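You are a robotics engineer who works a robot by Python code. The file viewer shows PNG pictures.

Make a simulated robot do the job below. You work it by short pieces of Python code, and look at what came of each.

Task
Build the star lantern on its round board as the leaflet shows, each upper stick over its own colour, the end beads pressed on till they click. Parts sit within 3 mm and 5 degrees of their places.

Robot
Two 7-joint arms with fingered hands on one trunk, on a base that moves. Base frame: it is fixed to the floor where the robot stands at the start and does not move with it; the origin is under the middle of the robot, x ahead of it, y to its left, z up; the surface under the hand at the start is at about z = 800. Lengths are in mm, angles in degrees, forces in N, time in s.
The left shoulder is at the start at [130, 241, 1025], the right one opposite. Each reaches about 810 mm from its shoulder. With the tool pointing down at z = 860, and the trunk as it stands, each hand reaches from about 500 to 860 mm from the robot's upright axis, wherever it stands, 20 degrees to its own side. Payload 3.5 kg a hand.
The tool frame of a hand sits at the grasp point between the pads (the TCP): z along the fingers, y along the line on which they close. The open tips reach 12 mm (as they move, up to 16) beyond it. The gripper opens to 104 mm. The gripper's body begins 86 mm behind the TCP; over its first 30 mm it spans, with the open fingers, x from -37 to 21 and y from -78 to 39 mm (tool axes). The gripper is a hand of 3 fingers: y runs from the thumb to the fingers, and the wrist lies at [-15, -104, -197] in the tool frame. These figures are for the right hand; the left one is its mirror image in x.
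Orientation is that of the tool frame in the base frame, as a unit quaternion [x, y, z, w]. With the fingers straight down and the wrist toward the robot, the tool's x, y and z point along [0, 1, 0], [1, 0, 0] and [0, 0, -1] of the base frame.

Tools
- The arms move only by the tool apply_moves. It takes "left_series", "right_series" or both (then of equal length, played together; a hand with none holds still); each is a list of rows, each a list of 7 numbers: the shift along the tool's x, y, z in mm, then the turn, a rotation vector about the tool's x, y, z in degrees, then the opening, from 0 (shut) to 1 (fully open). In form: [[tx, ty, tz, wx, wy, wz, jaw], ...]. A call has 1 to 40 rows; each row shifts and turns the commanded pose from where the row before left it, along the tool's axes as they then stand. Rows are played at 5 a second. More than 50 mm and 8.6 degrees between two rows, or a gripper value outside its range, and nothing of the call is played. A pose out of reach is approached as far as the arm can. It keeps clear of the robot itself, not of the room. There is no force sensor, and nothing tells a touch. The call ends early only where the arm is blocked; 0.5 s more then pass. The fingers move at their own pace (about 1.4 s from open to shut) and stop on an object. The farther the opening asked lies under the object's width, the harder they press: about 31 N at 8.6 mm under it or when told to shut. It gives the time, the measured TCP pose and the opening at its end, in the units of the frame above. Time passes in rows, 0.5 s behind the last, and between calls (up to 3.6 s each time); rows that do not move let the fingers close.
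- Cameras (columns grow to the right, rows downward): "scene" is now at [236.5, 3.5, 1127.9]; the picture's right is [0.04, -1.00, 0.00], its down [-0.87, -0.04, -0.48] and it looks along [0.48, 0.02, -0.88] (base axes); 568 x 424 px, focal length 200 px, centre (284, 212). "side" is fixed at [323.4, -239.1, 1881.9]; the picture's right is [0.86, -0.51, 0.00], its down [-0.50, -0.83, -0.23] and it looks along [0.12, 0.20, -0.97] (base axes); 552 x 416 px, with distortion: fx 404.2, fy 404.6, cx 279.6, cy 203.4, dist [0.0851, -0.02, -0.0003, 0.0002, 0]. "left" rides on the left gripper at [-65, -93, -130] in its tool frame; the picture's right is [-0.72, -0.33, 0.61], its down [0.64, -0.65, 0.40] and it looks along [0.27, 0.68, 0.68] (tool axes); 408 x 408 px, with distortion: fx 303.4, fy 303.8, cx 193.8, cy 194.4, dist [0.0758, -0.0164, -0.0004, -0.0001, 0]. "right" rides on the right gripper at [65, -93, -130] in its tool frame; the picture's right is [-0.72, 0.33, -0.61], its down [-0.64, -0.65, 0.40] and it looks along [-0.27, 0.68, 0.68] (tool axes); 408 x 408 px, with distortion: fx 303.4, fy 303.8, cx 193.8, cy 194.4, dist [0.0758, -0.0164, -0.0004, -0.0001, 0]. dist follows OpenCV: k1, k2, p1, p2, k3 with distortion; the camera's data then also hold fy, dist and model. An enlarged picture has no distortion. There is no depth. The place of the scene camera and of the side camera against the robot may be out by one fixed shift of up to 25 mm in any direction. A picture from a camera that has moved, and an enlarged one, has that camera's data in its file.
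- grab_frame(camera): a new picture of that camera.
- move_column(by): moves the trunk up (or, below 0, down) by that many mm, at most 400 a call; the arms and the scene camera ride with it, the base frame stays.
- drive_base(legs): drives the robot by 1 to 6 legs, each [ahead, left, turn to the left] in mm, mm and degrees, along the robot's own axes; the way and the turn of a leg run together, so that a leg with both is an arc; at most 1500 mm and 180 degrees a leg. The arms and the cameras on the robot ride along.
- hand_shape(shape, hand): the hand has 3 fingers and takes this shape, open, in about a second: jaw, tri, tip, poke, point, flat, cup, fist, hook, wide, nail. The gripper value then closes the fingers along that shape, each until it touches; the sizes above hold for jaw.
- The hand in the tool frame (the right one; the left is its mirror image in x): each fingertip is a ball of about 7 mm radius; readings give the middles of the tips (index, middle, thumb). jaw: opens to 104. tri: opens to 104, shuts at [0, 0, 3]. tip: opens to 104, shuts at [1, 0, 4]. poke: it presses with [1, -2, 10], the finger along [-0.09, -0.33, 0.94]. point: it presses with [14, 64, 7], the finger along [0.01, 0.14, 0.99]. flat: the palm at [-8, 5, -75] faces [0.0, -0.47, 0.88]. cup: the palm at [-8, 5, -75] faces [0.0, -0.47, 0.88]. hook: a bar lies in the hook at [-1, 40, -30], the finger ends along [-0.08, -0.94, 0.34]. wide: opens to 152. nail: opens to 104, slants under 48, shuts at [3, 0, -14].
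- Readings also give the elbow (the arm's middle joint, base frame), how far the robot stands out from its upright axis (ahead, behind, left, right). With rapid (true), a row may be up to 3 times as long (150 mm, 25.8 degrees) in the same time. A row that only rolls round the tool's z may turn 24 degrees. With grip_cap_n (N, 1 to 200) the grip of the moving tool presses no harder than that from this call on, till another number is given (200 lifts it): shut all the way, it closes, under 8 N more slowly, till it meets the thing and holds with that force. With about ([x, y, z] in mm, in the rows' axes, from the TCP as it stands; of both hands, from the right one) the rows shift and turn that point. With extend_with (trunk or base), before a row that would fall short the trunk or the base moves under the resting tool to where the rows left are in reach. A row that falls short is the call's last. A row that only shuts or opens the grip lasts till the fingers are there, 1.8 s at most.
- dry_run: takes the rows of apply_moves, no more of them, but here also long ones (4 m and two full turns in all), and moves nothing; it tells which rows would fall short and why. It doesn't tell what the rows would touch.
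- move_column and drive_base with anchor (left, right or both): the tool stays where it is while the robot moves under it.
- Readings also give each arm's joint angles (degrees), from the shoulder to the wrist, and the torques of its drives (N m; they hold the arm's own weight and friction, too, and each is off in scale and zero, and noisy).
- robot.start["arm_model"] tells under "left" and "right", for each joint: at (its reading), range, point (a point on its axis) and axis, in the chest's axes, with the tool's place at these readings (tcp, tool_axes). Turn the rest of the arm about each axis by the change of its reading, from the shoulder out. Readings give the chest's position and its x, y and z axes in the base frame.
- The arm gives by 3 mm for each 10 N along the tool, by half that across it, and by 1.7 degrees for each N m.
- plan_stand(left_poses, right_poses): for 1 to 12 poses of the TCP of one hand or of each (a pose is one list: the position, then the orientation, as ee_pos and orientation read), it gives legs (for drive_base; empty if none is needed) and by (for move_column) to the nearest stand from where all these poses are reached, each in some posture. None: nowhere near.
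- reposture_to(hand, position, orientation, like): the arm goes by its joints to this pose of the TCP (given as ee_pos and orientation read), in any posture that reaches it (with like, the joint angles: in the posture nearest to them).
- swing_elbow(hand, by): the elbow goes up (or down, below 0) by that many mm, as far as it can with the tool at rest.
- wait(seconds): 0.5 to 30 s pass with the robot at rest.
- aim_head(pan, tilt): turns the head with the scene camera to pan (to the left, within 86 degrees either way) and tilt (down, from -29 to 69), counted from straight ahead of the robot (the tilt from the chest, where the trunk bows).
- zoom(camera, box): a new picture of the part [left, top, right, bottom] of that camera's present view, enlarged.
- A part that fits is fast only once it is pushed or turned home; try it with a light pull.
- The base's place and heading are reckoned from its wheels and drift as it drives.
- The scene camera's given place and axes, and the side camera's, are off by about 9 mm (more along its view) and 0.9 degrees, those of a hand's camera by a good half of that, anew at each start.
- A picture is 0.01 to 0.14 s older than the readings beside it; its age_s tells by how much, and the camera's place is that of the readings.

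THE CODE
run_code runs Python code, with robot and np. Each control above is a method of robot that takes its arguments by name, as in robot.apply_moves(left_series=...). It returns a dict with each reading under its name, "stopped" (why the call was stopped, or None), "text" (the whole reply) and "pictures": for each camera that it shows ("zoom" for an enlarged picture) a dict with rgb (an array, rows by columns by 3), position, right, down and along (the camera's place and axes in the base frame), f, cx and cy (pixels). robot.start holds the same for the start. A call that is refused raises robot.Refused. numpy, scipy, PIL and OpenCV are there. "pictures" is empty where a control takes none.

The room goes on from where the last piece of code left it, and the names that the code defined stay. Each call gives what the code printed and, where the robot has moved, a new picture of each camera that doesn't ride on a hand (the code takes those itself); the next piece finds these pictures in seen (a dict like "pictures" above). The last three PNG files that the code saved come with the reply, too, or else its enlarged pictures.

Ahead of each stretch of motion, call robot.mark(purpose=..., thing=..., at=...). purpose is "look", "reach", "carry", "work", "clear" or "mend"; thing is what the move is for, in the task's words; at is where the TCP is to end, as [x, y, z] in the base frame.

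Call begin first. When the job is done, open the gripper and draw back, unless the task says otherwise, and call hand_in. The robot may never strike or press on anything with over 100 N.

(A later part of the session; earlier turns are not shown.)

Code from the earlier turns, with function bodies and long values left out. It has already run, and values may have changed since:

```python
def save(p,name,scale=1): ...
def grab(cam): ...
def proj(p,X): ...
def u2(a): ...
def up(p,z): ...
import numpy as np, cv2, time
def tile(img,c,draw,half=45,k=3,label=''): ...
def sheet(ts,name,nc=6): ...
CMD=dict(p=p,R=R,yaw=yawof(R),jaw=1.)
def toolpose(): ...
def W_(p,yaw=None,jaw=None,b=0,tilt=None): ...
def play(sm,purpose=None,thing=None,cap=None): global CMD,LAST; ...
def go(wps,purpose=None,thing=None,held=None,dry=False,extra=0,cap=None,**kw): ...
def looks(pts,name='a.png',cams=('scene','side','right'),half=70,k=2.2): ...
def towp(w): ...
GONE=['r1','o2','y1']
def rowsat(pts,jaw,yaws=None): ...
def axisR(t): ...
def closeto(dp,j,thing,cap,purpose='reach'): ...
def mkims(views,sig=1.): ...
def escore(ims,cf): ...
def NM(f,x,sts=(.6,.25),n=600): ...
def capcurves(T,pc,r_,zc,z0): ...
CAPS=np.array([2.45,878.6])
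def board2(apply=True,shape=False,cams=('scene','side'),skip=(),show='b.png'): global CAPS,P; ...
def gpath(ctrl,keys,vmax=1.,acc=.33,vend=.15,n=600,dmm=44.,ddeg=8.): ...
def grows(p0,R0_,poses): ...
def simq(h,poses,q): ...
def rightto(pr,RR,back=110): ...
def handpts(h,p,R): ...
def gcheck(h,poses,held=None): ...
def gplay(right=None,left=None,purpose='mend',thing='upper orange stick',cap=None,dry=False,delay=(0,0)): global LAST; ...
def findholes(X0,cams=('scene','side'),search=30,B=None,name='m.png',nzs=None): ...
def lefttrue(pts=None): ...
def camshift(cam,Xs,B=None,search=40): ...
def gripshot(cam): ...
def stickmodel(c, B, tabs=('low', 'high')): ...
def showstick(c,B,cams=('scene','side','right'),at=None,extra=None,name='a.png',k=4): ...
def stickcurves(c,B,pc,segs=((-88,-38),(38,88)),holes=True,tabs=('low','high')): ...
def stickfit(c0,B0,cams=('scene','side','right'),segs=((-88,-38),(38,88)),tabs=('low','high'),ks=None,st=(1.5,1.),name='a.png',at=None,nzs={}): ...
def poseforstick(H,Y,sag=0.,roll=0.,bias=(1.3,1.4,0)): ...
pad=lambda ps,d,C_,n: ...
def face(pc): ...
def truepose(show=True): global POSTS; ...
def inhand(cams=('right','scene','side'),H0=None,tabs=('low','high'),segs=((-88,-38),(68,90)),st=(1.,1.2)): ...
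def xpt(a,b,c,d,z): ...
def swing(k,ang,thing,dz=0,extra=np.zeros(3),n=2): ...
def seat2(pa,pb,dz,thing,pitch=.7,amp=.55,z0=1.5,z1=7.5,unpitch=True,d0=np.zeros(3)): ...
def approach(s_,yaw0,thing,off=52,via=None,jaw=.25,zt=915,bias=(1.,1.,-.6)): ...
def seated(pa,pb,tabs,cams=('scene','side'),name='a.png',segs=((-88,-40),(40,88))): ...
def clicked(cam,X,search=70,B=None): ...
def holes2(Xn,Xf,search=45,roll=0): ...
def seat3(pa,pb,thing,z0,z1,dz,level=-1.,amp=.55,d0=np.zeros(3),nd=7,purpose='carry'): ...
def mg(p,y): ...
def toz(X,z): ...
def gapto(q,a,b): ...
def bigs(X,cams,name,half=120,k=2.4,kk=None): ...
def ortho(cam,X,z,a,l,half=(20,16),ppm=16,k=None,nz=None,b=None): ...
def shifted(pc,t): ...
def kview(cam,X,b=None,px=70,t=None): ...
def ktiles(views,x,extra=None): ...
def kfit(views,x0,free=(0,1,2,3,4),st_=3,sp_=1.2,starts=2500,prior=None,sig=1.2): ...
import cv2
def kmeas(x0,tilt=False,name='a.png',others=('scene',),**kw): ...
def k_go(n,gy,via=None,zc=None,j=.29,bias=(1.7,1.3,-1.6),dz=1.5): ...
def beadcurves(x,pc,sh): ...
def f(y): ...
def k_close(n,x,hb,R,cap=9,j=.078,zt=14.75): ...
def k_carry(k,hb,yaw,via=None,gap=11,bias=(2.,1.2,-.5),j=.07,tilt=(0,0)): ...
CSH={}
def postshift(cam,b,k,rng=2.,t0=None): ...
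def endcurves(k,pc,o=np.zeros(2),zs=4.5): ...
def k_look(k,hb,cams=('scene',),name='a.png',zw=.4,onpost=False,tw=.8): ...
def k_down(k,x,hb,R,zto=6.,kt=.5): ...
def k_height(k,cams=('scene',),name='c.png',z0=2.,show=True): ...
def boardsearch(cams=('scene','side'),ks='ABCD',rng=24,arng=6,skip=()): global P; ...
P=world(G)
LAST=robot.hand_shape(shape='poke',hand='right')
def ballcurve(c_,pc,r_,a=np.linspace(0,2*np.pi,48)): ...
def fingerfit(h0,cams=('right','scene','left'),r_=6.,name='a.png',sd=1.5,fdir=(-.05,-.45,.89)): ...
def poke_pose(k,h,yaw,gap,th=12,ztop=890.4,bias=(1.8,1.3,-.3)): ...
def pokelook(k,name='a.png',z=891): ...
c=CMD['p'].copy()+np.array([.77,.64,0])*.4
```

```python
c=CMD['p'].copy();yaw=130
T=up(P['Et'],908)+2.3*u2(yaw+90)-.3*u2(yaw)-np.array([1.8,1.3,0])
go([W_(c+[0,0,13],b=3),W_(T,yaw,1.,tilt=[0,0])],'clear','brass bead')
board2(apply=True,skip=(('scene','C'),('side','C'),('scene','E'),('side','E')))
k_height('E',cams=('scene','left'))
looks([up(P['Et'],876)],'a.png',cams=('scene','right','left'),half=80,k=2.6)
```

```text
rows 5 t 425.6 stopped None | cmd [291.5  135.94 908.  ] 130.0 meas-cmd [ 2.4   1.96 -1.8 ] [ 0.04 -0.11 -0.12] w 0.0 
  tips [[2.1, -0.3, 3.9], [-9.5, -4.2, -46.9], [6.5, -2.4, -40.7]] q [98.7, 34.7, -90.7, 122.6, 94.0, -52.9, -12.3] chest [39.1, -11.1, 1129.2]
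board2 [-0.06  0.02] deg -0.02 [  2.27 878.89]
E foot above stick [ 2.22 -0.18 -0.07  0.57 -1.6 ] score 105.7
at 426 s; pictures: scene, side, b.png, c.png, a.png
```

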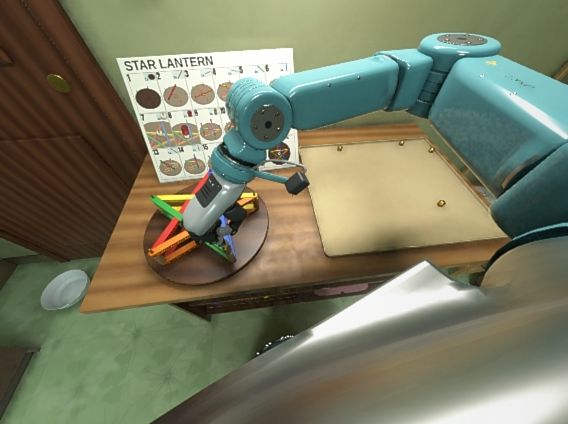

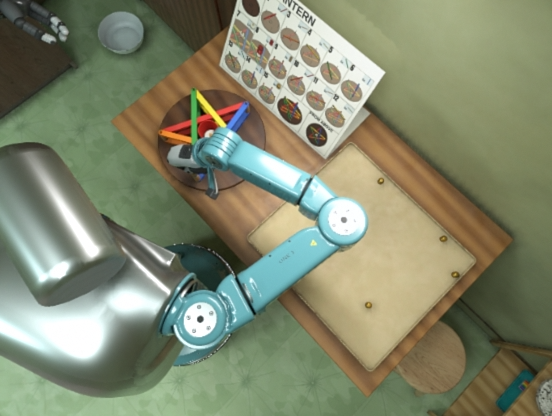

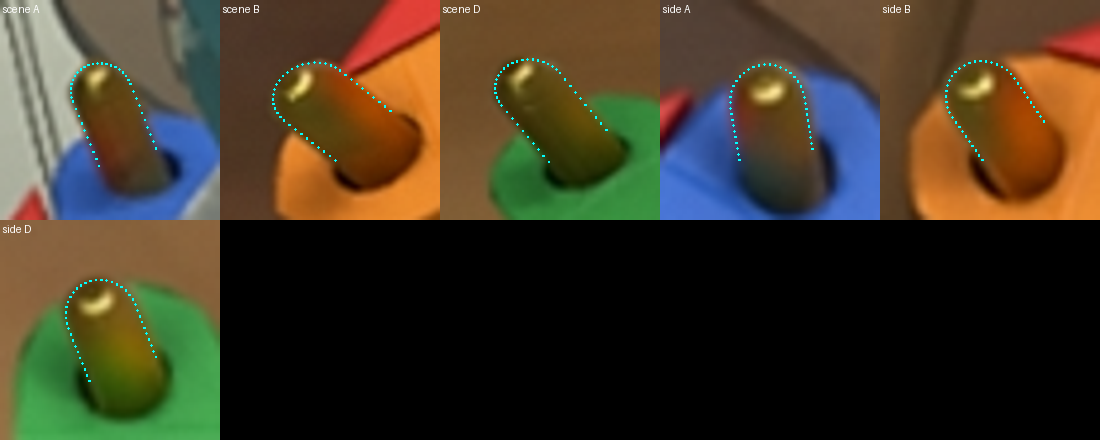

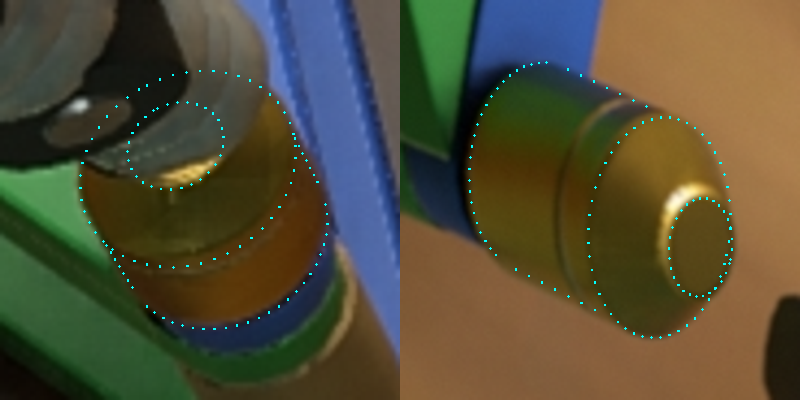

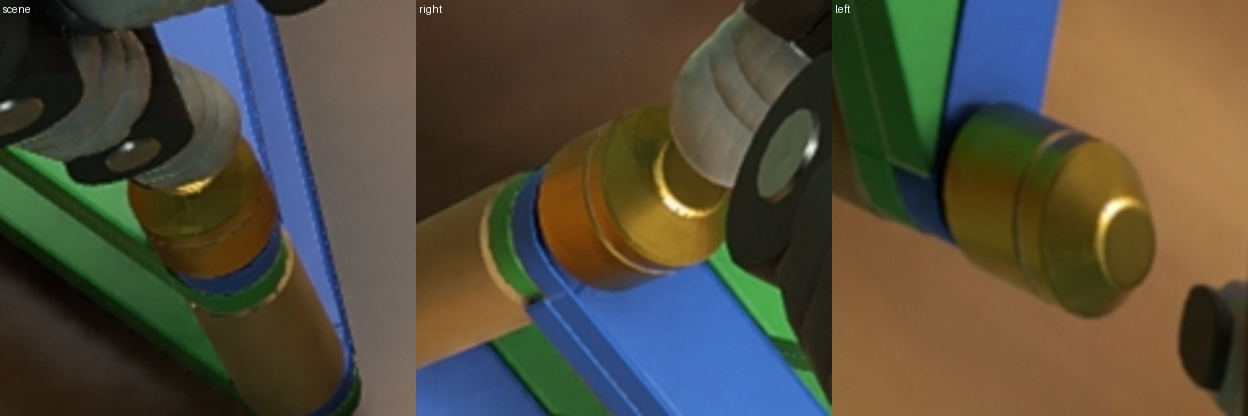

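```python
def refshift(cam,ks,t0=None,rng=1.5):
    b=grab(cam);t0=CSH.get(cam,np.zeros(3)) if t0 is None else t0;V=[]
    for k in ks:
        v=kview(cam,up(P[k+'t'],878),b=b,px=60,t=t0)
        if v is not None: V.append((k,v,mkims([v],1.)[0]))
    f=lambda t:-sum(escore([(im[0],im[1],shifted(im[2],t))],lambda q:capcurves(P[k+'t'],q,*CAPS,871.2)) for k,v,im in V)+.2*t@t
    rs=np.random.RandomState(0);g=sorted([rs.randn(3)*rng*.6 for i in range(400)],key=f);t=min((NM(f,a,(.3,.1),200) for a in g[:3]),key=f)
    ts=[]
    for k,v,im in V:
        q=np.vstack(capcurves(P[k+'t'],shifted(v[1],t),*CAPS,871.2));hf=int(np.ptp(q,axis=0).max()*.7)+8;ts.append(tile(v[0]['rgb'],(q.max(0)+q.min(0))/2,[(q,(0,255,255))],half=hf,k=100/hf,label=cam+' '+k))
    return t0+t,ts
tl_,ts=refshift('left','ABCD');tsn,ts2=refshift('scene','ABD');print(tl_,tsn);sheet(ts+ts2,'b.png',7)
CSH['leftE']=tl_;CSH['sceneE']=tsn
k_height('E',cams=('left',));k_height('E',cams=('scene','left'));
```

```text
[ 0.8 -0.5  1. ] [0.1 0.  0.6]
E foot above stick [ 1.13  0.42  0.18 -0.49  1.28] score 46.6
E foot above stick [ 1.34  0.27  0.27 -1.17  0.94] score 97.3
at 426 s; pictures: b.png, c.png
```

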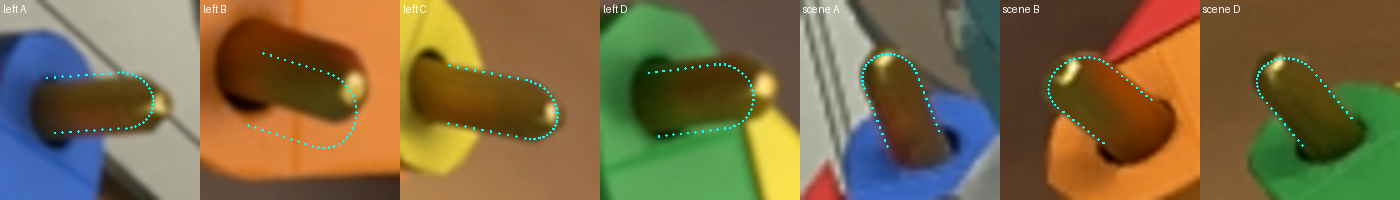

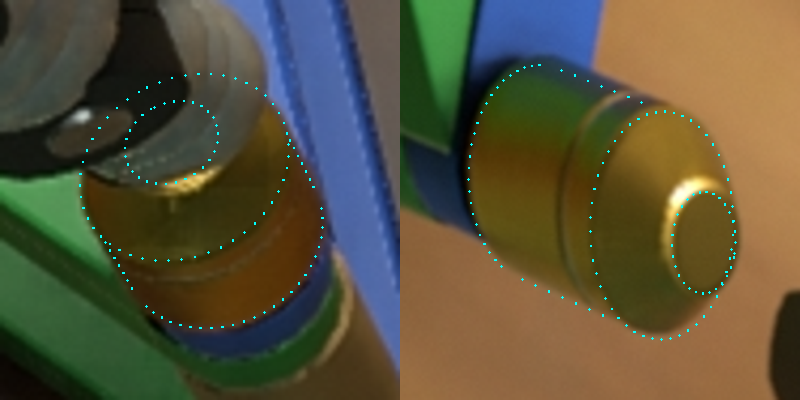

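```python
robot.mark(purpose='reach',thing='brass bead',at=up(P['Et'],887).tolist())
LAST=robot.hand_shape(shape='jaw',hand='right');CMD['jaw']=1.
c=CMD['p'].copy();zt=888.3
play(rowsat([c-[0,0,(c[2]-zt)*f_] for f_ in (.08,.25,.5,.75,.92,1.)],[.85,.7,.55,.42,.3,.22]),'reach','brass bead',cap=5)
x,hb,ht,R=kmeas(np.r_[P['Et'][:2],872.7,0,0],sp_=1.,starts=1000,prior=lambda x:.5*(x[2]-872.7)**2)
```

```text
rows 6 t 428.5 stopped None | cmd [291.5  135.94 888.3 ] 130.0 meas-cmd [1.3  1.06 0.2 ] [ 0.    0.   -0.12] w 27.9 
  tips [[5.5, 17.8, 3.6], [-10.8, 18.7, 3.6], [0.7, -22.1, 3.2]] q [96.3, 34.6, -92.2, 122.2, 91.2, -51.5, -12.9] chest [39.0, -11.1, 1129.2]
bead [293.64 139.   873.33   0.     0.  ] score 52.7 tool foot [-1.93  0.99 15.17] top [-1.93  0.99 -0.73]
at 429 s; pictures: scene, side, a.png
```

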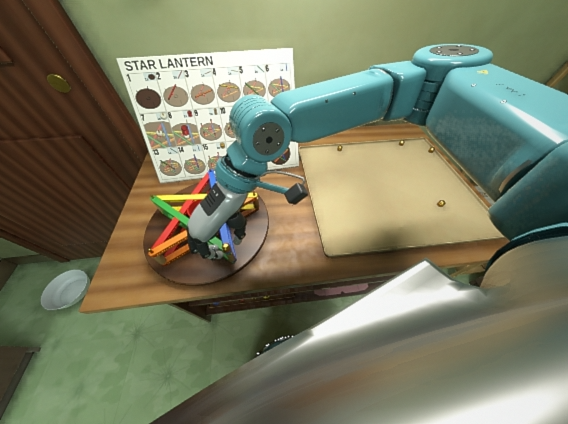

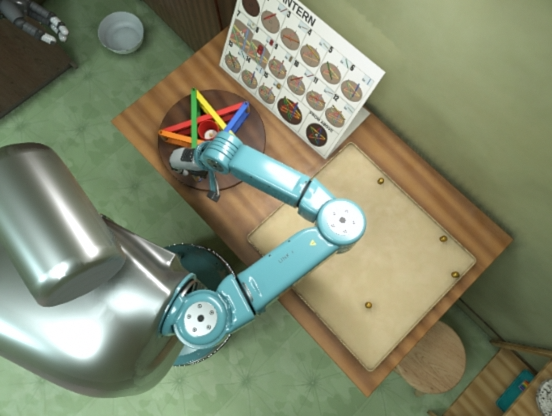

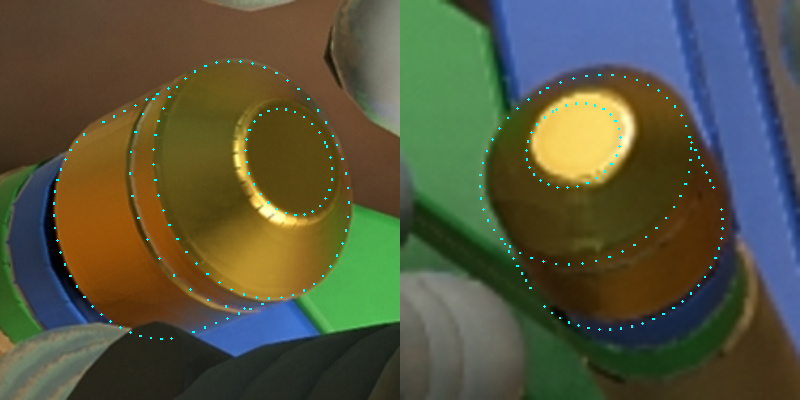

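```python
def gapshots(k,z=874):
    ts=[]
    for cam in ('right','scene','left'):
        v=kview(cam,up(P[k+'t'],z+3),px=60,t=CSH.get(cam) if cam=='left' else None)
        z_,pc=v;sc_=np.linalg.norm(np.array(pc['position'])-P[k+'t']);hf=int(pc['f']*18/sc_)
        ts.append(cv2.resize(tile((255*(z_['rgb']/255.)**.7).astype(np.uint8),proj(pc,up(P[k+'t'],z+2))[0],[],half=hf,k=200/hf,label=cam),(400,400)))
    return ts
d=R@np.array([hb[0]+2.,hb[1]-.2,hb[2]-14.])
closeto(d,.076,'brass bead',5,purpose='work');t1=gapshots('E');z1=toolpose()[0][2]
c=CMD['p'].copy();play(rowsat([c+[0,0,1.2],c+[0,0,2.5]],.076),'work','brass bead');t2=gapshots('E');print('hand rose',toolpose()[0][2]-z1)
sheet(t1+t2,'a.png',3)
```

```text
rows 3 t 430.1 stopped None | cmd [290.94 136.5  887.13] 130.0 meas-cmd [ 1.66  1.6  -0.63] [ 0.    0.   -0.12] w 13.0 
  tips [[6.4, 10.1, 3.6], [-11.5, 10.9, 3.4], [0.5, -14.5, 2.8]] q [96.2, 34.3, -92.3, 122.2, 90.9, -51.4, -12.6] chest [39.1, -11.2, 1129.2]
rows 2 t 431.0 stopped None | cmd [290.94 136.5  889.63] 130.0 meas-cmd [ 2.76  1.3  -0.73] [ 0.    0.   -0.12] w 10.0 
  tips [[5.8, 10.2, 4.2], [-11.5, 10.9, 3.4], [0.4, -13.9, 2.9]] q [96.3, 34.4, -92.1, 122.2, 91.1, -51.6, -12.6] chest [39.1, -11.1, 1129.2]
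hand rose 2.3999999999999773
at 431 s; pictures: scene, side, a.png
```

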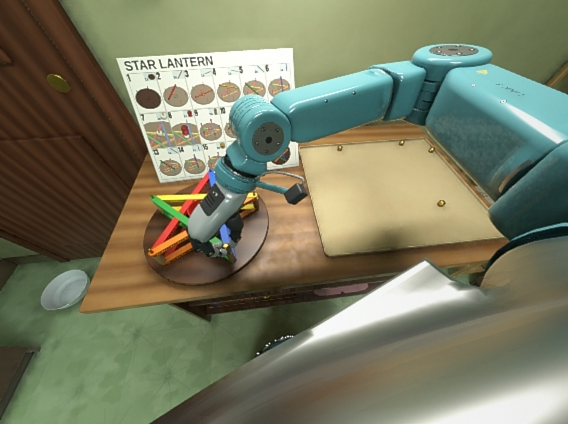

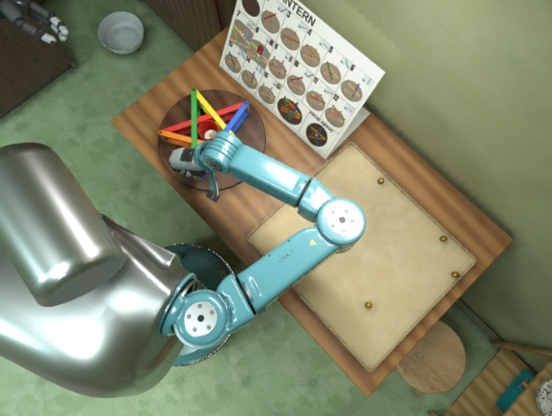

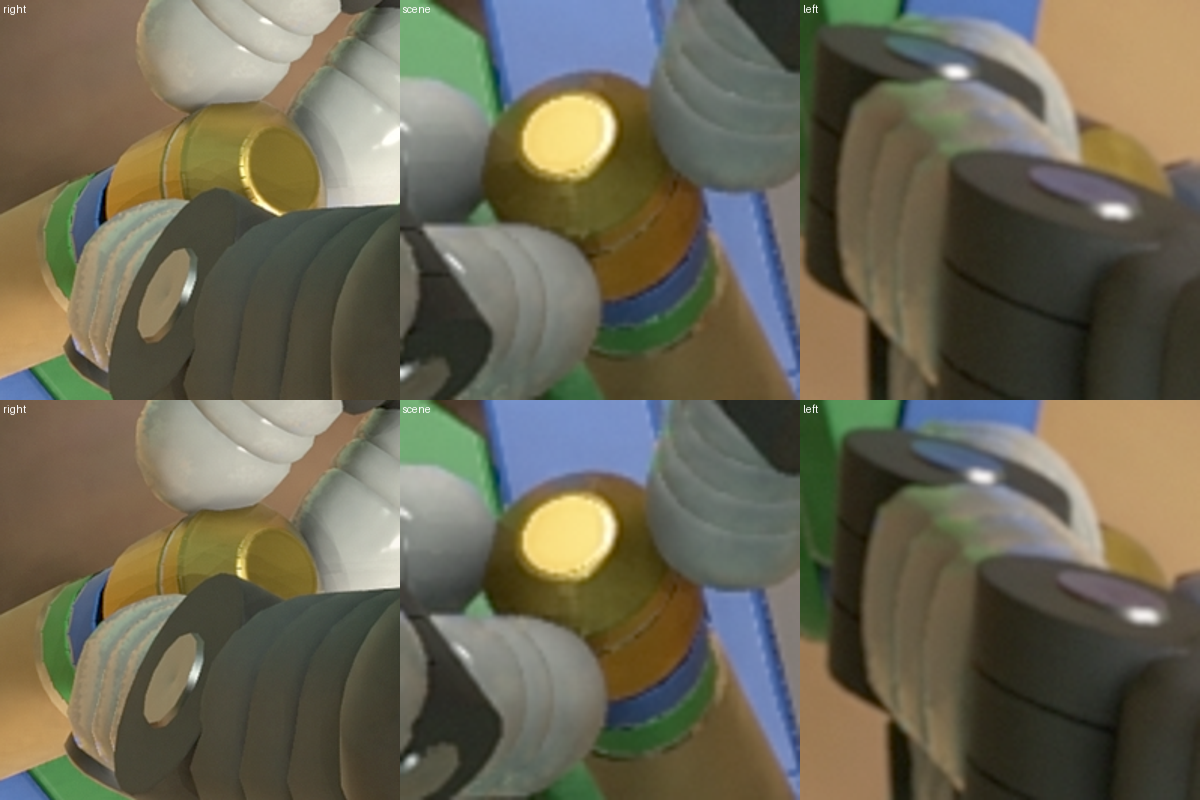

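```python
c=CMD['p'].copy()-u2(CMD['yaw'])*.7-[0,0,3.2]
play(rowsat([c+[0,0,1.6],c,c,c],[.085,.085,.064,.064]),'work','brass bead',cap=9);t1=gapshots('E');z1=toolpose()[0][2];q1=np.array(LAST['right_joint torques'])
play(rowsat([c+[0,0,1.],c+[0,0,2.2]],.064),'work','brass bead');t2=gapshots('E');print('hand rose',toolpose()[0][2]-z1,np.array(LAST['right_joint torques'])-q1)
sheet(t1+t2,'a.png',3)
```

```text
rows 4 t 432.3 stopped None | cmd [291.39 135.96 886.43] 130.0 meas-cmd [1.21 1.74 1.17] [ 0.36  0.01 -0.12] w 8.8 
  tips [[6.0, 9.1, 3.5], [-11.5, 10.9, 3.4], [0.3, -13.2, 3.2]] q [96.1, 34.5, -92.2, 122.2, 91.0, -51.4, -12.8] chest [38.7, -11.2, 1129.3]
rows 2 t 433.0 stopped None | cmd [291.39 135.96 888.63] 130.0 meas-cmd [ 1.31  1.34 -0.53] [ 0.22  0.08 -0.23] w 8.6 
  tips [[6.0, 9.1, 3.5], [-10.5, 11.1, 3.3], [0.2, -13.2, 2.2]] q [96.2, 34.5, -92.1, 122.3, 91.1, -51.6, -12.6] chest [39.0, -11.1, 1129.2]
hand rose 0.5 [ 1.2 -0.8  1.1  0.7  0.2  0.3  0.1]
at 433 s; pictures: scene, side, a.png
```

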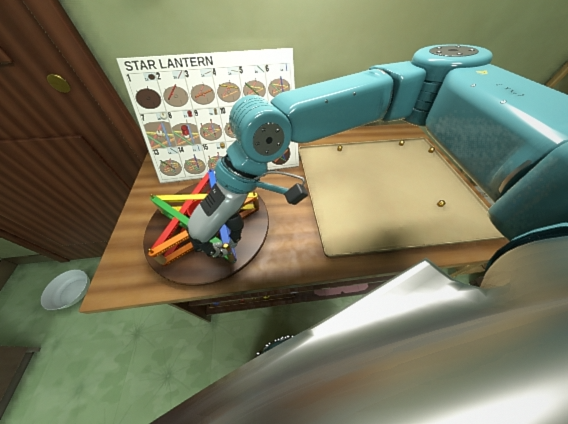

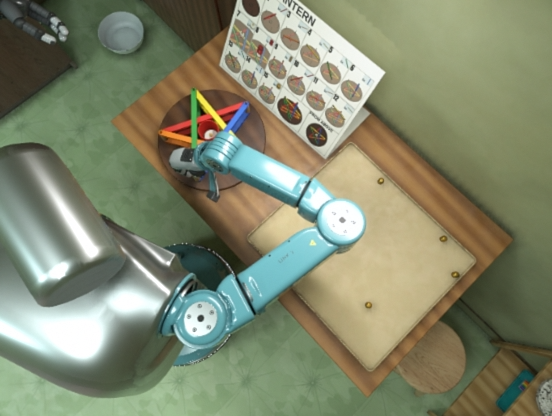

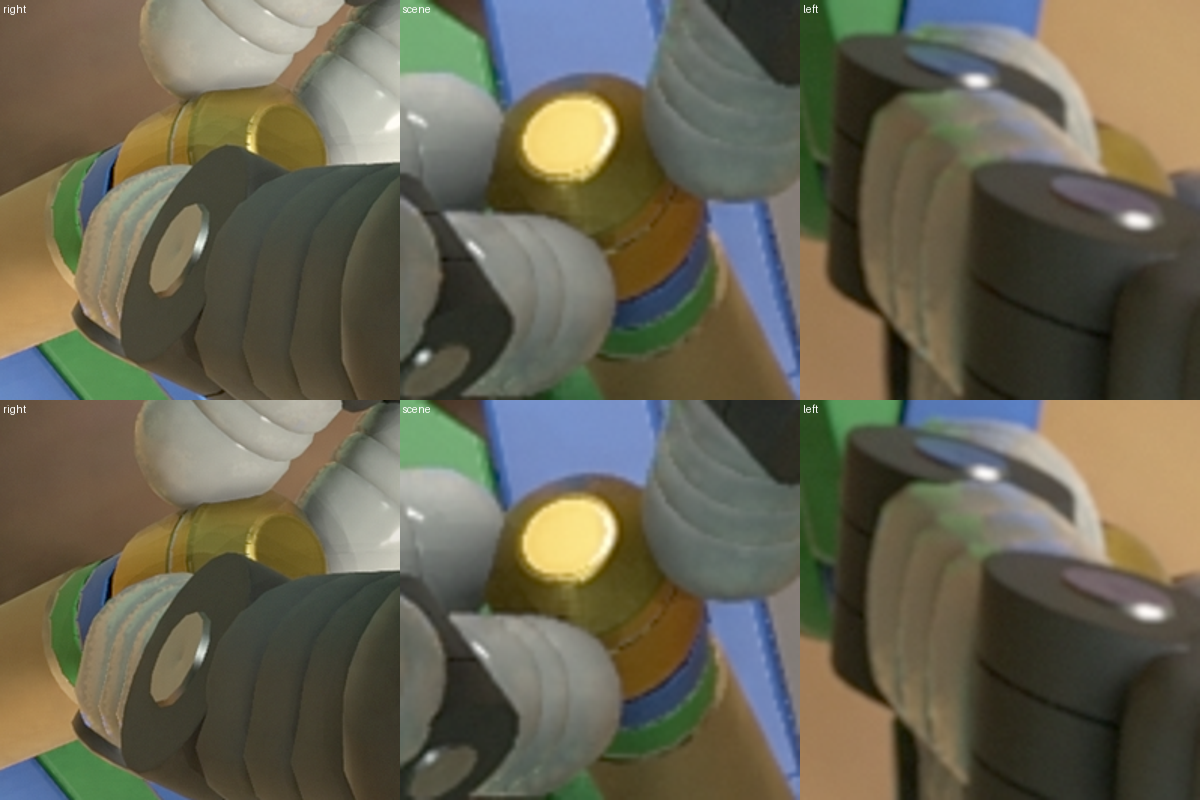

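```python
c=CMD['p'].copy();z1=toolpose()[0][2];q1=np.array(LAST['right_joint torques'])
play(rowsat([c+[0,0,1.1],c+[0,0,2.2]],.064),'work','brass bead');t3=gapshots('E');print('hand rose',toolpose()[0][2]-z1,np.array(LAST['right_joint torques'])-q1)
sheet(t2+t3,'a.png',3)
```

```text
rows 2 t 433.8 stopped None | cmd [291.39 135.96 890.83] 130.0 meas-cmd [ 1.61  0.44 -1.13] [ 0.22  0.08 -0.12] w 8.6 
  tips [[6.0, 9.1, 3.5], [-10.5, 11.1, 3.3], [0.2, -13.2, 2.2]] q [96.3, 34.6, -91.9, 122.2, 91.4, -51.8, -12.8] chest [39.0, -11.0, 1129.2]
hand rose 1.6000000000000227 [ 1.1  0.7  1.1 -0.6  0.1  0.3 -0.1]
at 434 s; pictures: scene, side, a.png
```

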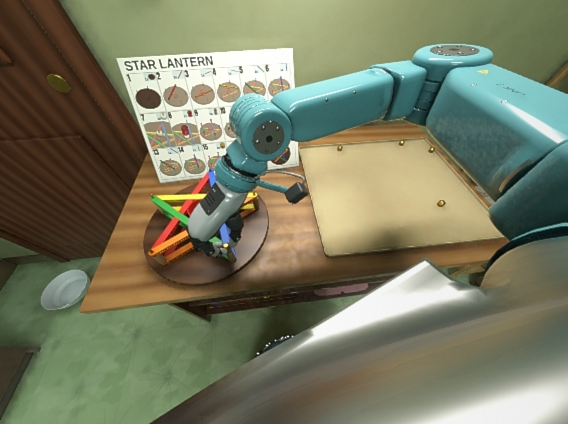

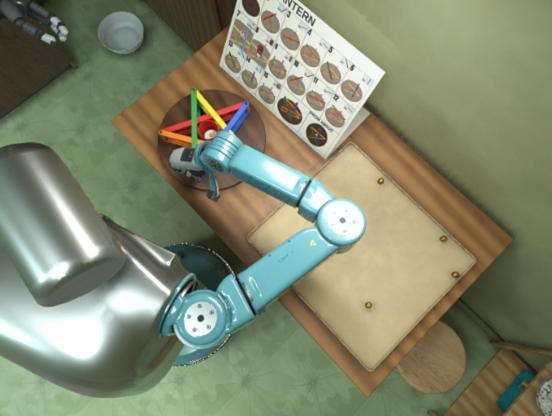

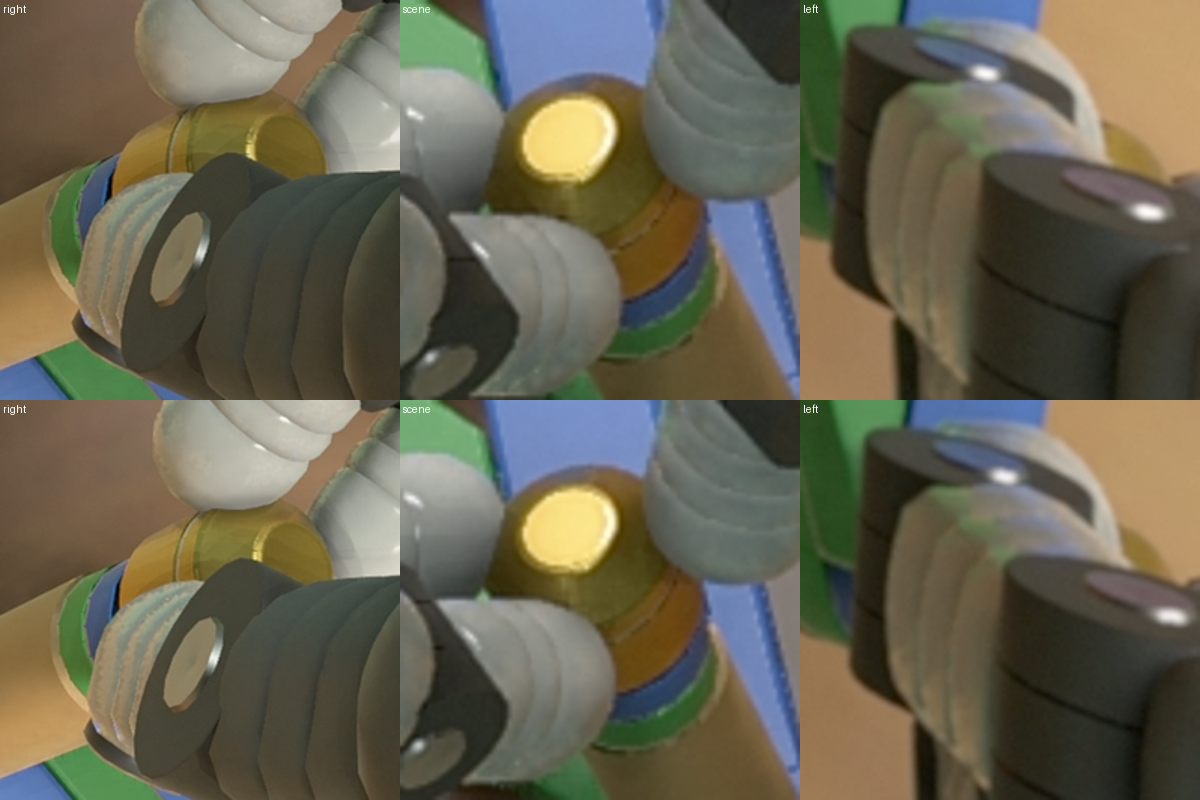

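```python
c=CMD['p'].copy();play(rowsat([c-[0,0,1.2],c-[0,0,2.2],c-[0,0,2.2]],[.064,.064,.2]),'clear','brass bead')
board2(apply=True,skip=(('scene','E'),('side','E'),('side','C'),('scene','C')))
for k in 'ABCD':
    print(k,[(y,float(mg(up(P[k+'t'],887),y)),float(mg(up(P[k+'t'],934),y))) for y in (70,85,100,115,130,145)])
for n in ('k1','k2','k3','k4'):
    print(n,[(y,float(mg(up(P[n],819),y))) for y in (-30,0,20,40,60,80,100,120)])
```

```text
rows 3 t 435.4 stopped None | cmd [291.39 135.96 888.63] 130.0 meas-cmd [1.11 1.54 0.57] [ 0.25 -0.03 -0.23] w 20.9 
  tips [[5.9, 16.5, 4.8], [-11.2, 17.8, 4.1], [0.7, -18.3, 3.1]] q [96.3, 34.6, -92.0, 122.3, 91.2, -51.7, -12.7] chest [39.0, -11.1, 1129.2]
board2 [ 0.16 -0.1 ] deg 0.07 [  2.27 878.89]
A [(70, 48.7, 48.9), (85, 48.7, 48.9), (100, 46.6, 46.8), (115, 42.4, 42.7), (130, 35.7, 36.1), (145, 22.6, 24.5)]
B [(70, 26.2, 26.2), (85, 29.7, 29.6), (100, 31.6, 31.6), (115, 31.7, 31.7), (130, 29.9, 30.0), (145, 26.4, 26.5)]
C [(70, 18.6, 18.0), (85, 23.2, 22.7), (100, 29.2, 28.7), (115, 36.1, 35.6), (130, 43.6, 43.1), (145, 45.1, 41.0)]
D [(70, 25.8, 25.9), (85, 26.9, 27.0), (100, 25.8, 26.0), (115, 22.1, 22.4), (130, 14.2, 14.7), (145, -1.0, -1.0)]
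k1 [(-30, 39.0), (0, 52.5), (20, 54.8), (40, 61.7), (60, 64.7), (80, 51.1), (100, 26.6), (120, -1.0)]
k2 [(-30, 57.0), (0, 66.9), (20, 57.2), (40, 38.6), (60, -1.0), (80, -1.0), (100, -1.0), (120, -1.0)]
k3 [(-30, 61.8), (0, 64.3), (20, 51.5), (40, 24.6), (60, -1.0), (80, -1.0), (100, -1.0), (120, -1.0)]
k4 [(-30, 9.4), (0, 15.1), (20, 22.2), (40, 30.8), (60, 31.4), (80, 30.3), (100, 34.8), (120, 31.9)]
at 435 s; pictures: scene, side, b.png
```

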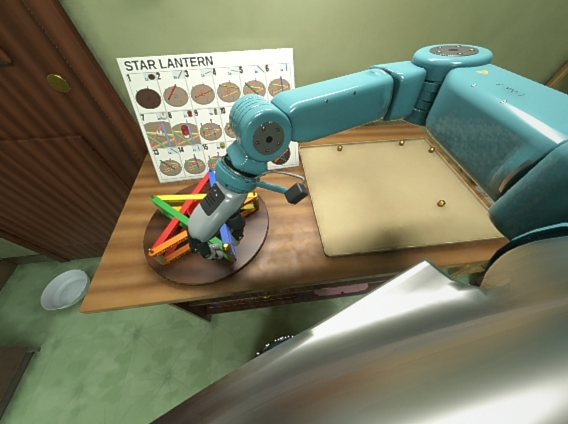

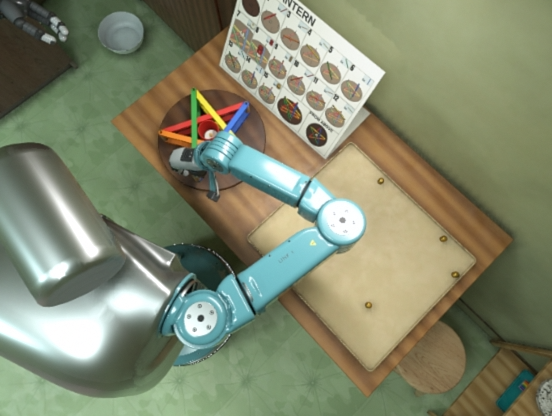

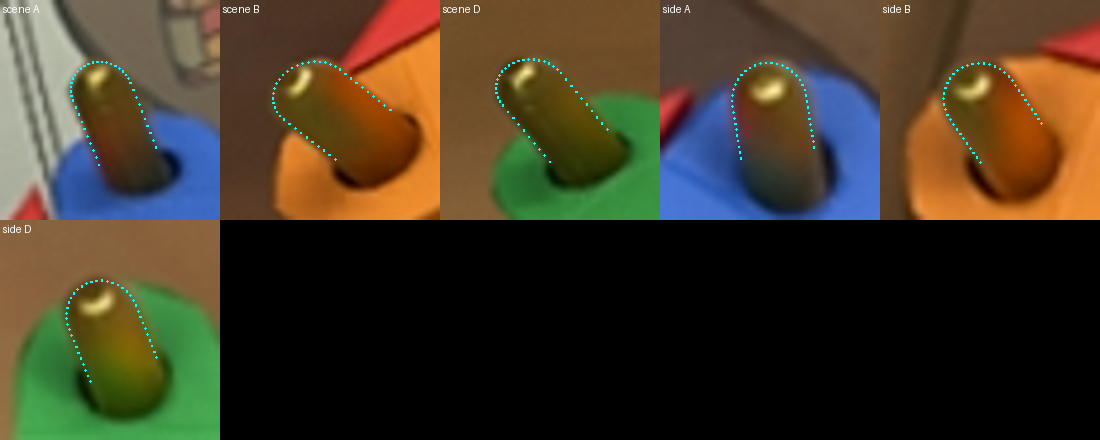

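```python
x,hb,ht,R=k_go('k4',112,bias=(1.6,2.2,-2.),dz=.5)
```

```text
rows 21 t 439.9 stopped None | cmd [ 497.19 -380.32  821.8 ] 112.0 meas-cmd [ 1.61  1.42 -1.9 ] [0.09 0.13 0.26] w 30.5 
  tips [[6.6, 21.9, 4.5], [-11.0, 22.0, 4.5], [-0.1, -22.8, 3.6]] q [91.7, 105.6, -104.1, 84.7, 132.1, -78.9, -113.9] chest [40.1, -9.7, 1124.9]
bead [ 500.32 -377.65  806.67    0.      0.  ] score 59.3 tool foot [-1.9   0.55 13.22] top [-1.88  0.58 -2.68]
at 440 s; pictures: scene, side, a.png
```

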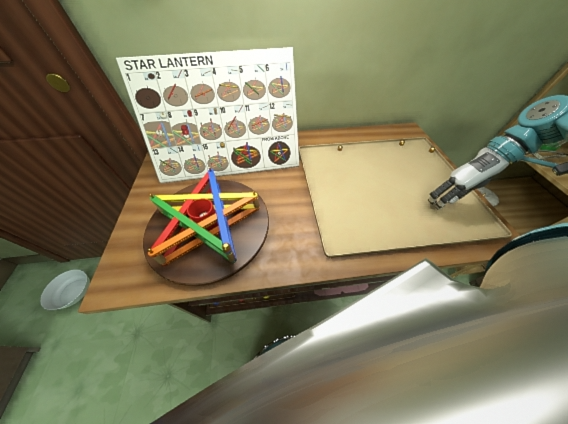

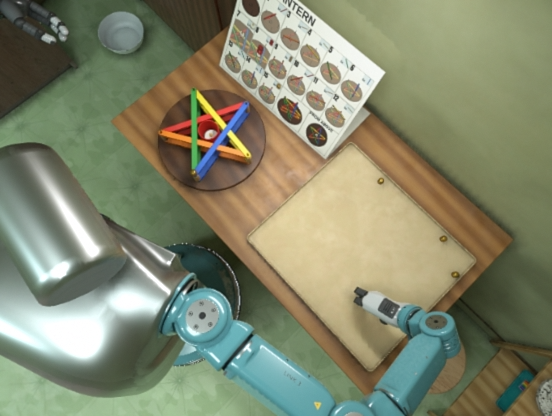

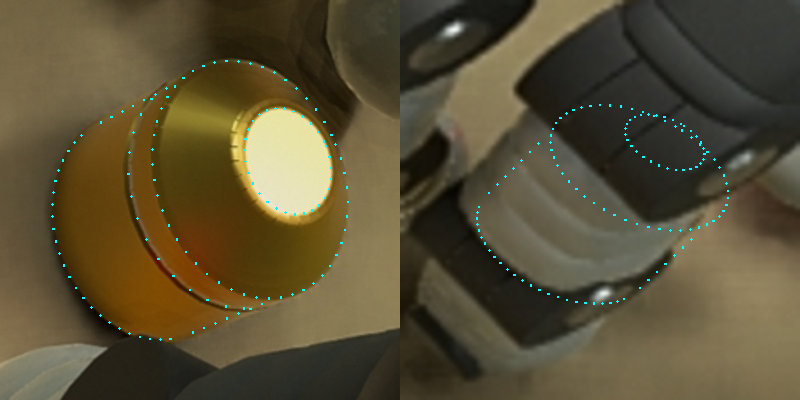

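```python
def k_close(n,x,hb,R,cap=9,j=.076,zt=14.3):
    e=np.array([hb[0]+2.3,hb[1]-.2,hb[2]-zt]);d=R@e;print('shift',d)
    if np.linalg.norm(d)<1.0: d*=0
    if n not in GONE: GONE.append(n)
    closeto(d,j,'brass bead',cap)
    p,R=toolpose()
    return kmeas(np.r_[p+R@[-2.,0,zt],0,0],tilt=True,sp_=1.,st_=2.,starts=2000,prior=lambda x:.4*(((x[:3]-p)@R)[2]-zt)**2+.03*x[3:]@x[3:])
x,hb,ht,R=k_close('k4',x,hb,R)
```

```text
shift [-0.5  0.2  1.1]
rows 3 t 441.8 stopped None | cmd [ 496.69 -380.15  822.88] 112.0 meas-cmd [ 0.81  1.95 -1.18] [0.09 0.13 0.26] w 11.2 
  tips [[5.7, 10.2, 2.9], [-10.8, 12.7, 3.6], [0.7, -12.6, 1.3]] q [91.7, 106.0, -103.7, 85.3, 131.8, -78.9, -113.5] chest [40.0, -9.7, 1124.9]
bead [ 499.89 -378.23  807.23    1.19    2.99] score 35.2 tool foot [-2.23 -0.97 14.47] top [-2.84 -1.55 -1.41]
at 442 s; pictures: scene, side, a.png
```

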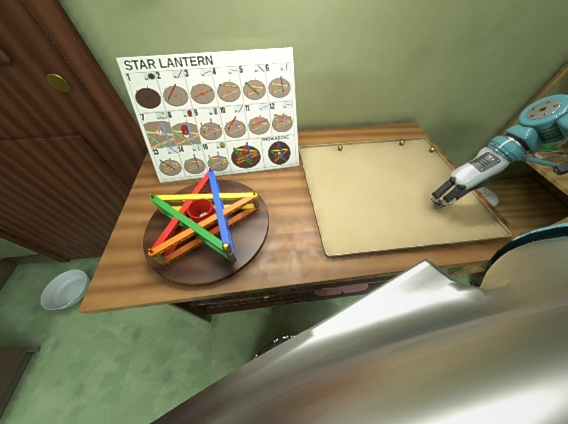

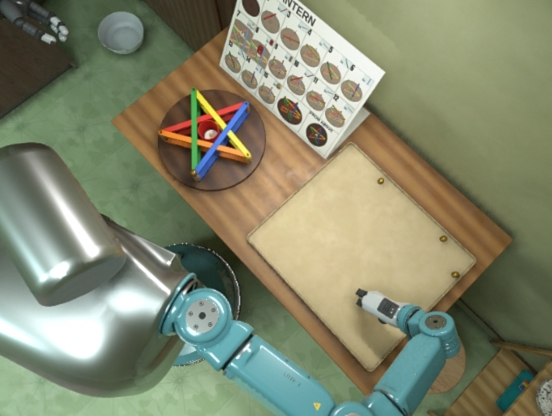

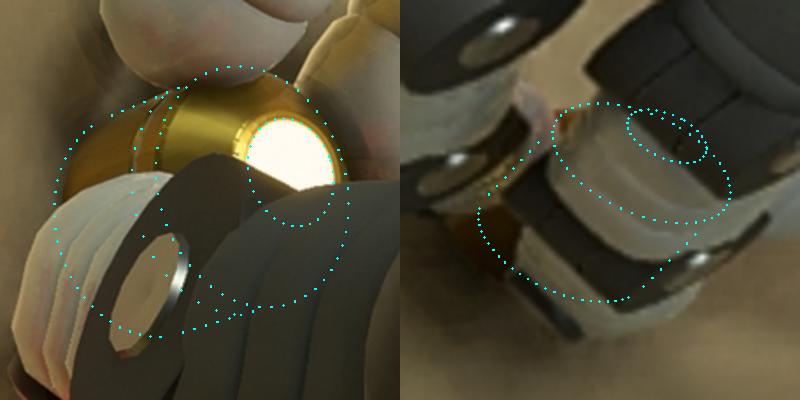

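```python
def k_lift(hb,j=.076):
    c=CMD['p'].copy();play(rowsat([c+[0,0,4],c+[0,0,13],c+[0,0,25]],j),'carry','brass bead')
    p,R=toolpose();zt=hb[2]
    return kmeas(np.r_[p+R@hb,0,0],tilt=True,sp_=1.,st_=2.5,starts=2000,prior=lambda x:.4*(((x[:3]-p)@R)[2]-zt)**2+.02*x[3:]@x[3:],others=('scene','side'))
x,hb,ht,R=k_lift(np.array([-2.2,-1,14.4]))
```

```text
rows 3 t 442.9 stopped None | cmd [ 496.69 -380.15  847.88] 112.0 meas-cmd [ 2.61  1.15 -1.98] [0.09 0.13 0.15] w 8.0 
  tips [[6.1, 10.7, 4.1], [-11.0, 9.8, 3.5], [0.5, -10.5, 2.1]] q [91.9, 107.7, -99.1, 86.7, 130.6, -82.6, -110.5] chest [40.1, -9.8, 1124.9]
bead [ 502.68 -382.    832.17   -2.69    4.95] score 31.5 tool foot [-2.02 -4.08 13.72] top [-3.55 -3.87 -2.11]
at 443 s; pictures: scene, side, a.png
```

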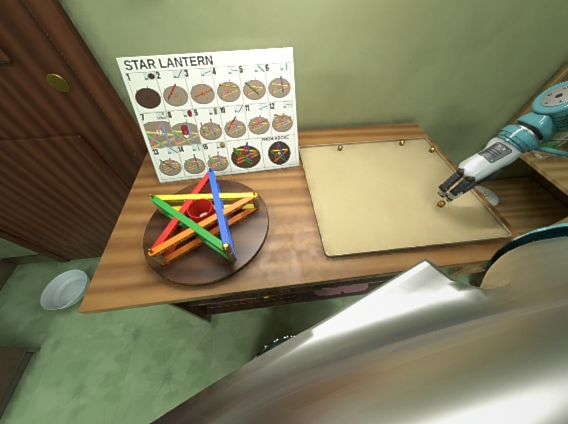

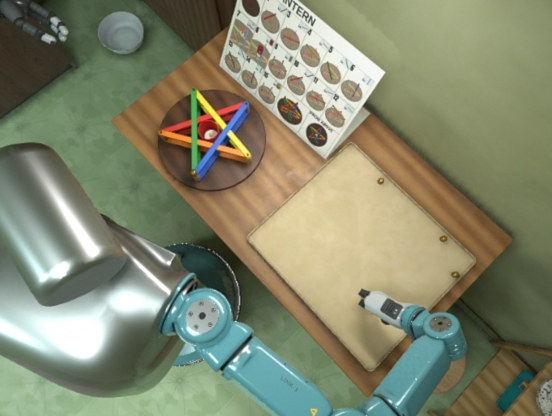

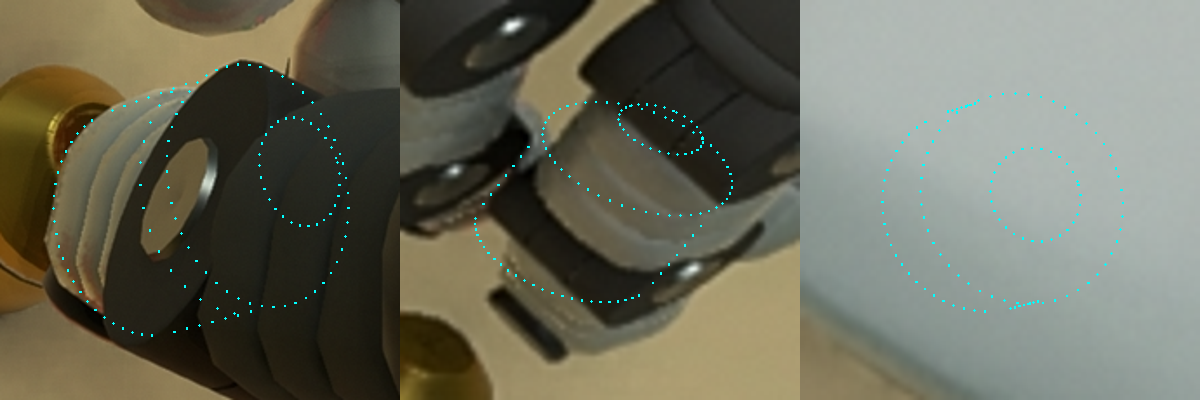

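```python
v=kview('scene',up(P['k4'],812.5),px=30);xk,s=kfit([v],np.r_[P['k4'][:2],804.55,0,0],free=(0,1),starts=300);print('bead moved',xk[:2]-P['k4'][:2],s)
c=CMD['p'].copy();g=up(c,821.)
play(rowsat([c-[0,0,2],c-[0,0,9],c-[0,0,19],g+[0,0,2],g],[.16,.24,.24,.24,.24]),'mend','brass bead')
x,hb,ht,R=kmeas(np.r_[P['k4'][:2],805.5,0,0],sp_=1.5,prior=lambda x:.5*(x[2]-805.5)**2)
```

```text
bead moved [-1.3  0.9] 68.70695815519122
rows 5 t 444.3 stopped None | cmd [ 496.69 -380.15  821.  ] 112.0 meas-cmd [ 2.71  1.15 -1.2 ] [0.09 0.13 0.26] w 24.9 
  tips [[6.1, 20.2, 3.9], [-11.0, 20.6, 3.9], [0.2, -20.0, 3.4]] q [90.9, 105.8, -103.7, 85.0, 132.3, -78.5, -114.0] chest [40.1, -9.7, 1124.9]
bead [ 499.32 -376.53  806.24    0.      0.  ] score 57.8 tool foot [-0.88  2.28 13.57] top [-0.85  2.32 -2.33]
at 444 s; pictures: scene, side, a.png
```

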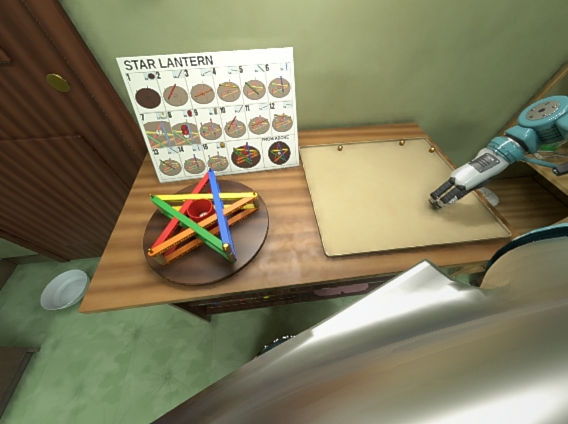

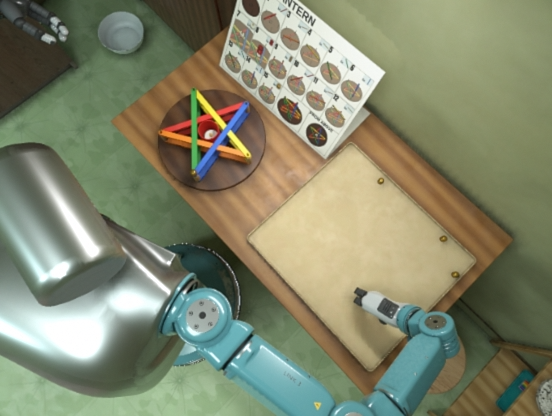

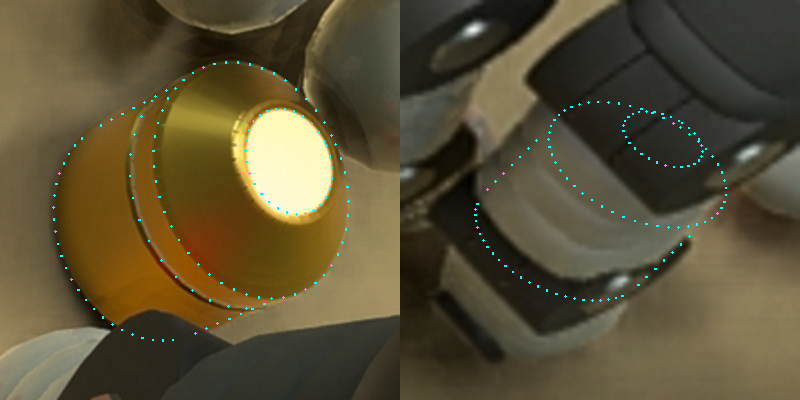

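```python
def k_adj(hb):
    p=toolpose()[0];hz=.4*hb[2]+.6*(p[2]-804.55);ray=hb-np.array([65,-93,-130.]);return hb+ray*(hz-hb[2])/ray[2]
h=k_adj(hb);print(h)
x,hb,ht,R=k_close('k4',x,h,R,zt=13.0,j=.072)
x,hb,ht,R=k_lift(hb,.072)
```

```text
[-1.3  3.  14.6]
shift [-1.9  2.2 -1.6]
rows 3 t 445.7 stopped None | cmd [ 494.76 -377.96  819.43] 112.0 meas-cmd [ 1.54  1.86 -1.83] [0.09 0.13 0.26] w 11.1 
  tips [[5.9, 8.9, 2.5], [-10.8, 12.9, 4.3], [0.5, -9.8, 2.4]] q [90.8, 105.9, -103.9, 85.8, 132.2, -77.9, -113.7] chest [40.1, -9.8, 1124.9]
bead [ 499.86 -371.34  803.9    -4.34    2.76] score 35.9 tool foot [-5.12  3.02 13.69] top [-6.26  3.88 -2.14]
rows 3 t 446.8 stopped None | cmd [ 494.76 -377.96  844.43] 112.0 meas-cmd [ 2.54  0.66 -2.13] [0.09 0.13 0.26] w 9.7 
  tips [[6.0, 8.1, 3.5], [-10.8, 12.9, 4.3], [0.1, -10.8, 3.6]] q [91.0, 107.8, -99.2, 87.5, 130.9, -81.5, -110.5] chest [40.1, -9.7, 1124.9]
bead [ 498.35 -372.02  828.58   -3.62    5.03] score 35.8 tool foot [-2.99  4.46 13.72] top [-4.64  4.89 -2.09]
at 447 s; pictures: scene, side, a.png
```

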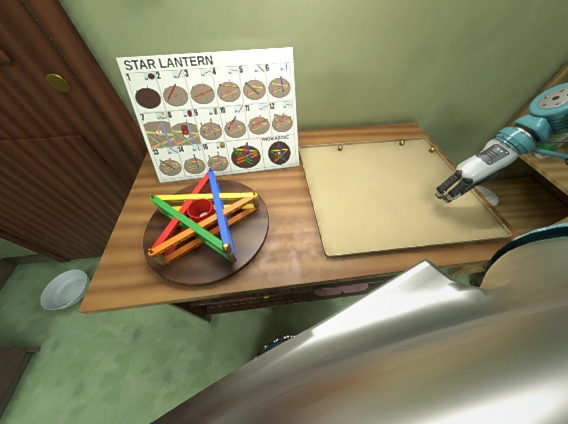

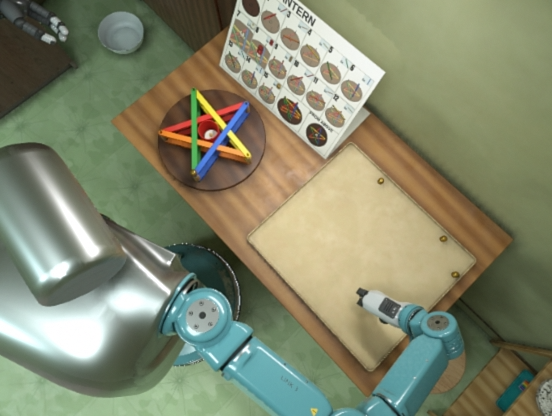

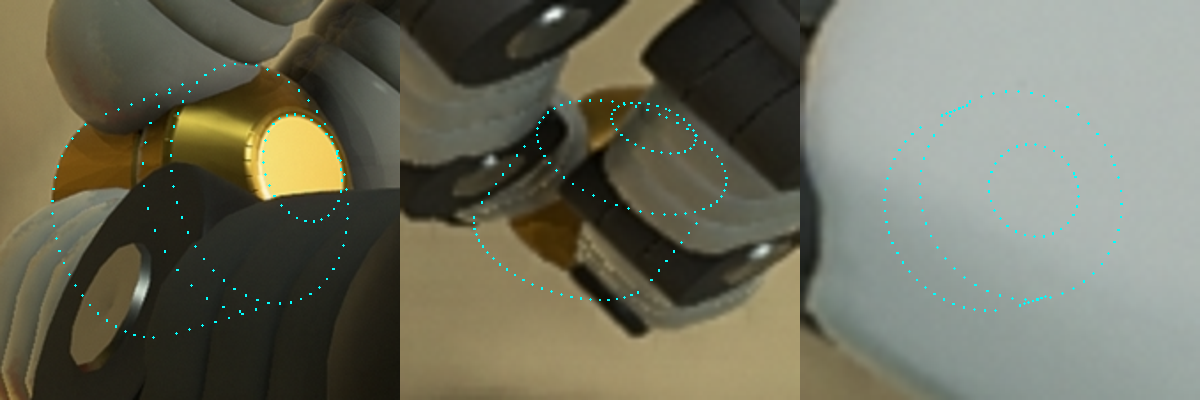

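```python
g1=gripshot('right');LAST=robot.wait(seconds=1.5);print(LAST['right_fingertips'],LAST['right_width']);g2=gripshot('right')
save(np.hstack([cv2.resize(g[180:340,60:220],(600,600),interpolation=cv2.INTER_CUBIC) for g in (g1,g2)]),'b.png')
p,R=toolpose();X0=p+R@[-4.5,1.5,13]
V=[kview('right',X0+[0,0,8]),kview('scene',X0+[0,0,8],px=35)]
x,s=kfit(V,np.r_[X0,0,0],sp_=1.,st_=3,starts=2500,prior=lambda x:.5*np.sum((((x[:3]+9*axisR(x[3:5])[:,2]-p)@R)-[-4.5,1.5,4])**2)+.02*x[3:]@x[3:])
hb=(x[:3]-p)@R;print(x,s,hb);sheet(ktiles(V,x),'a.png',2)
```

```text
[[6.3, 9.1, 2.8], [-10.8, 12.9, 4.3], [0.1, -10.8, 3.6]] 8.7
[ 498.7 -373.9  829.4   -4.5    2.5] 75.96373834951528 [-2.6  2.5 12.6]
at 448 s; pictures: scene, side, b.png, a.png
```

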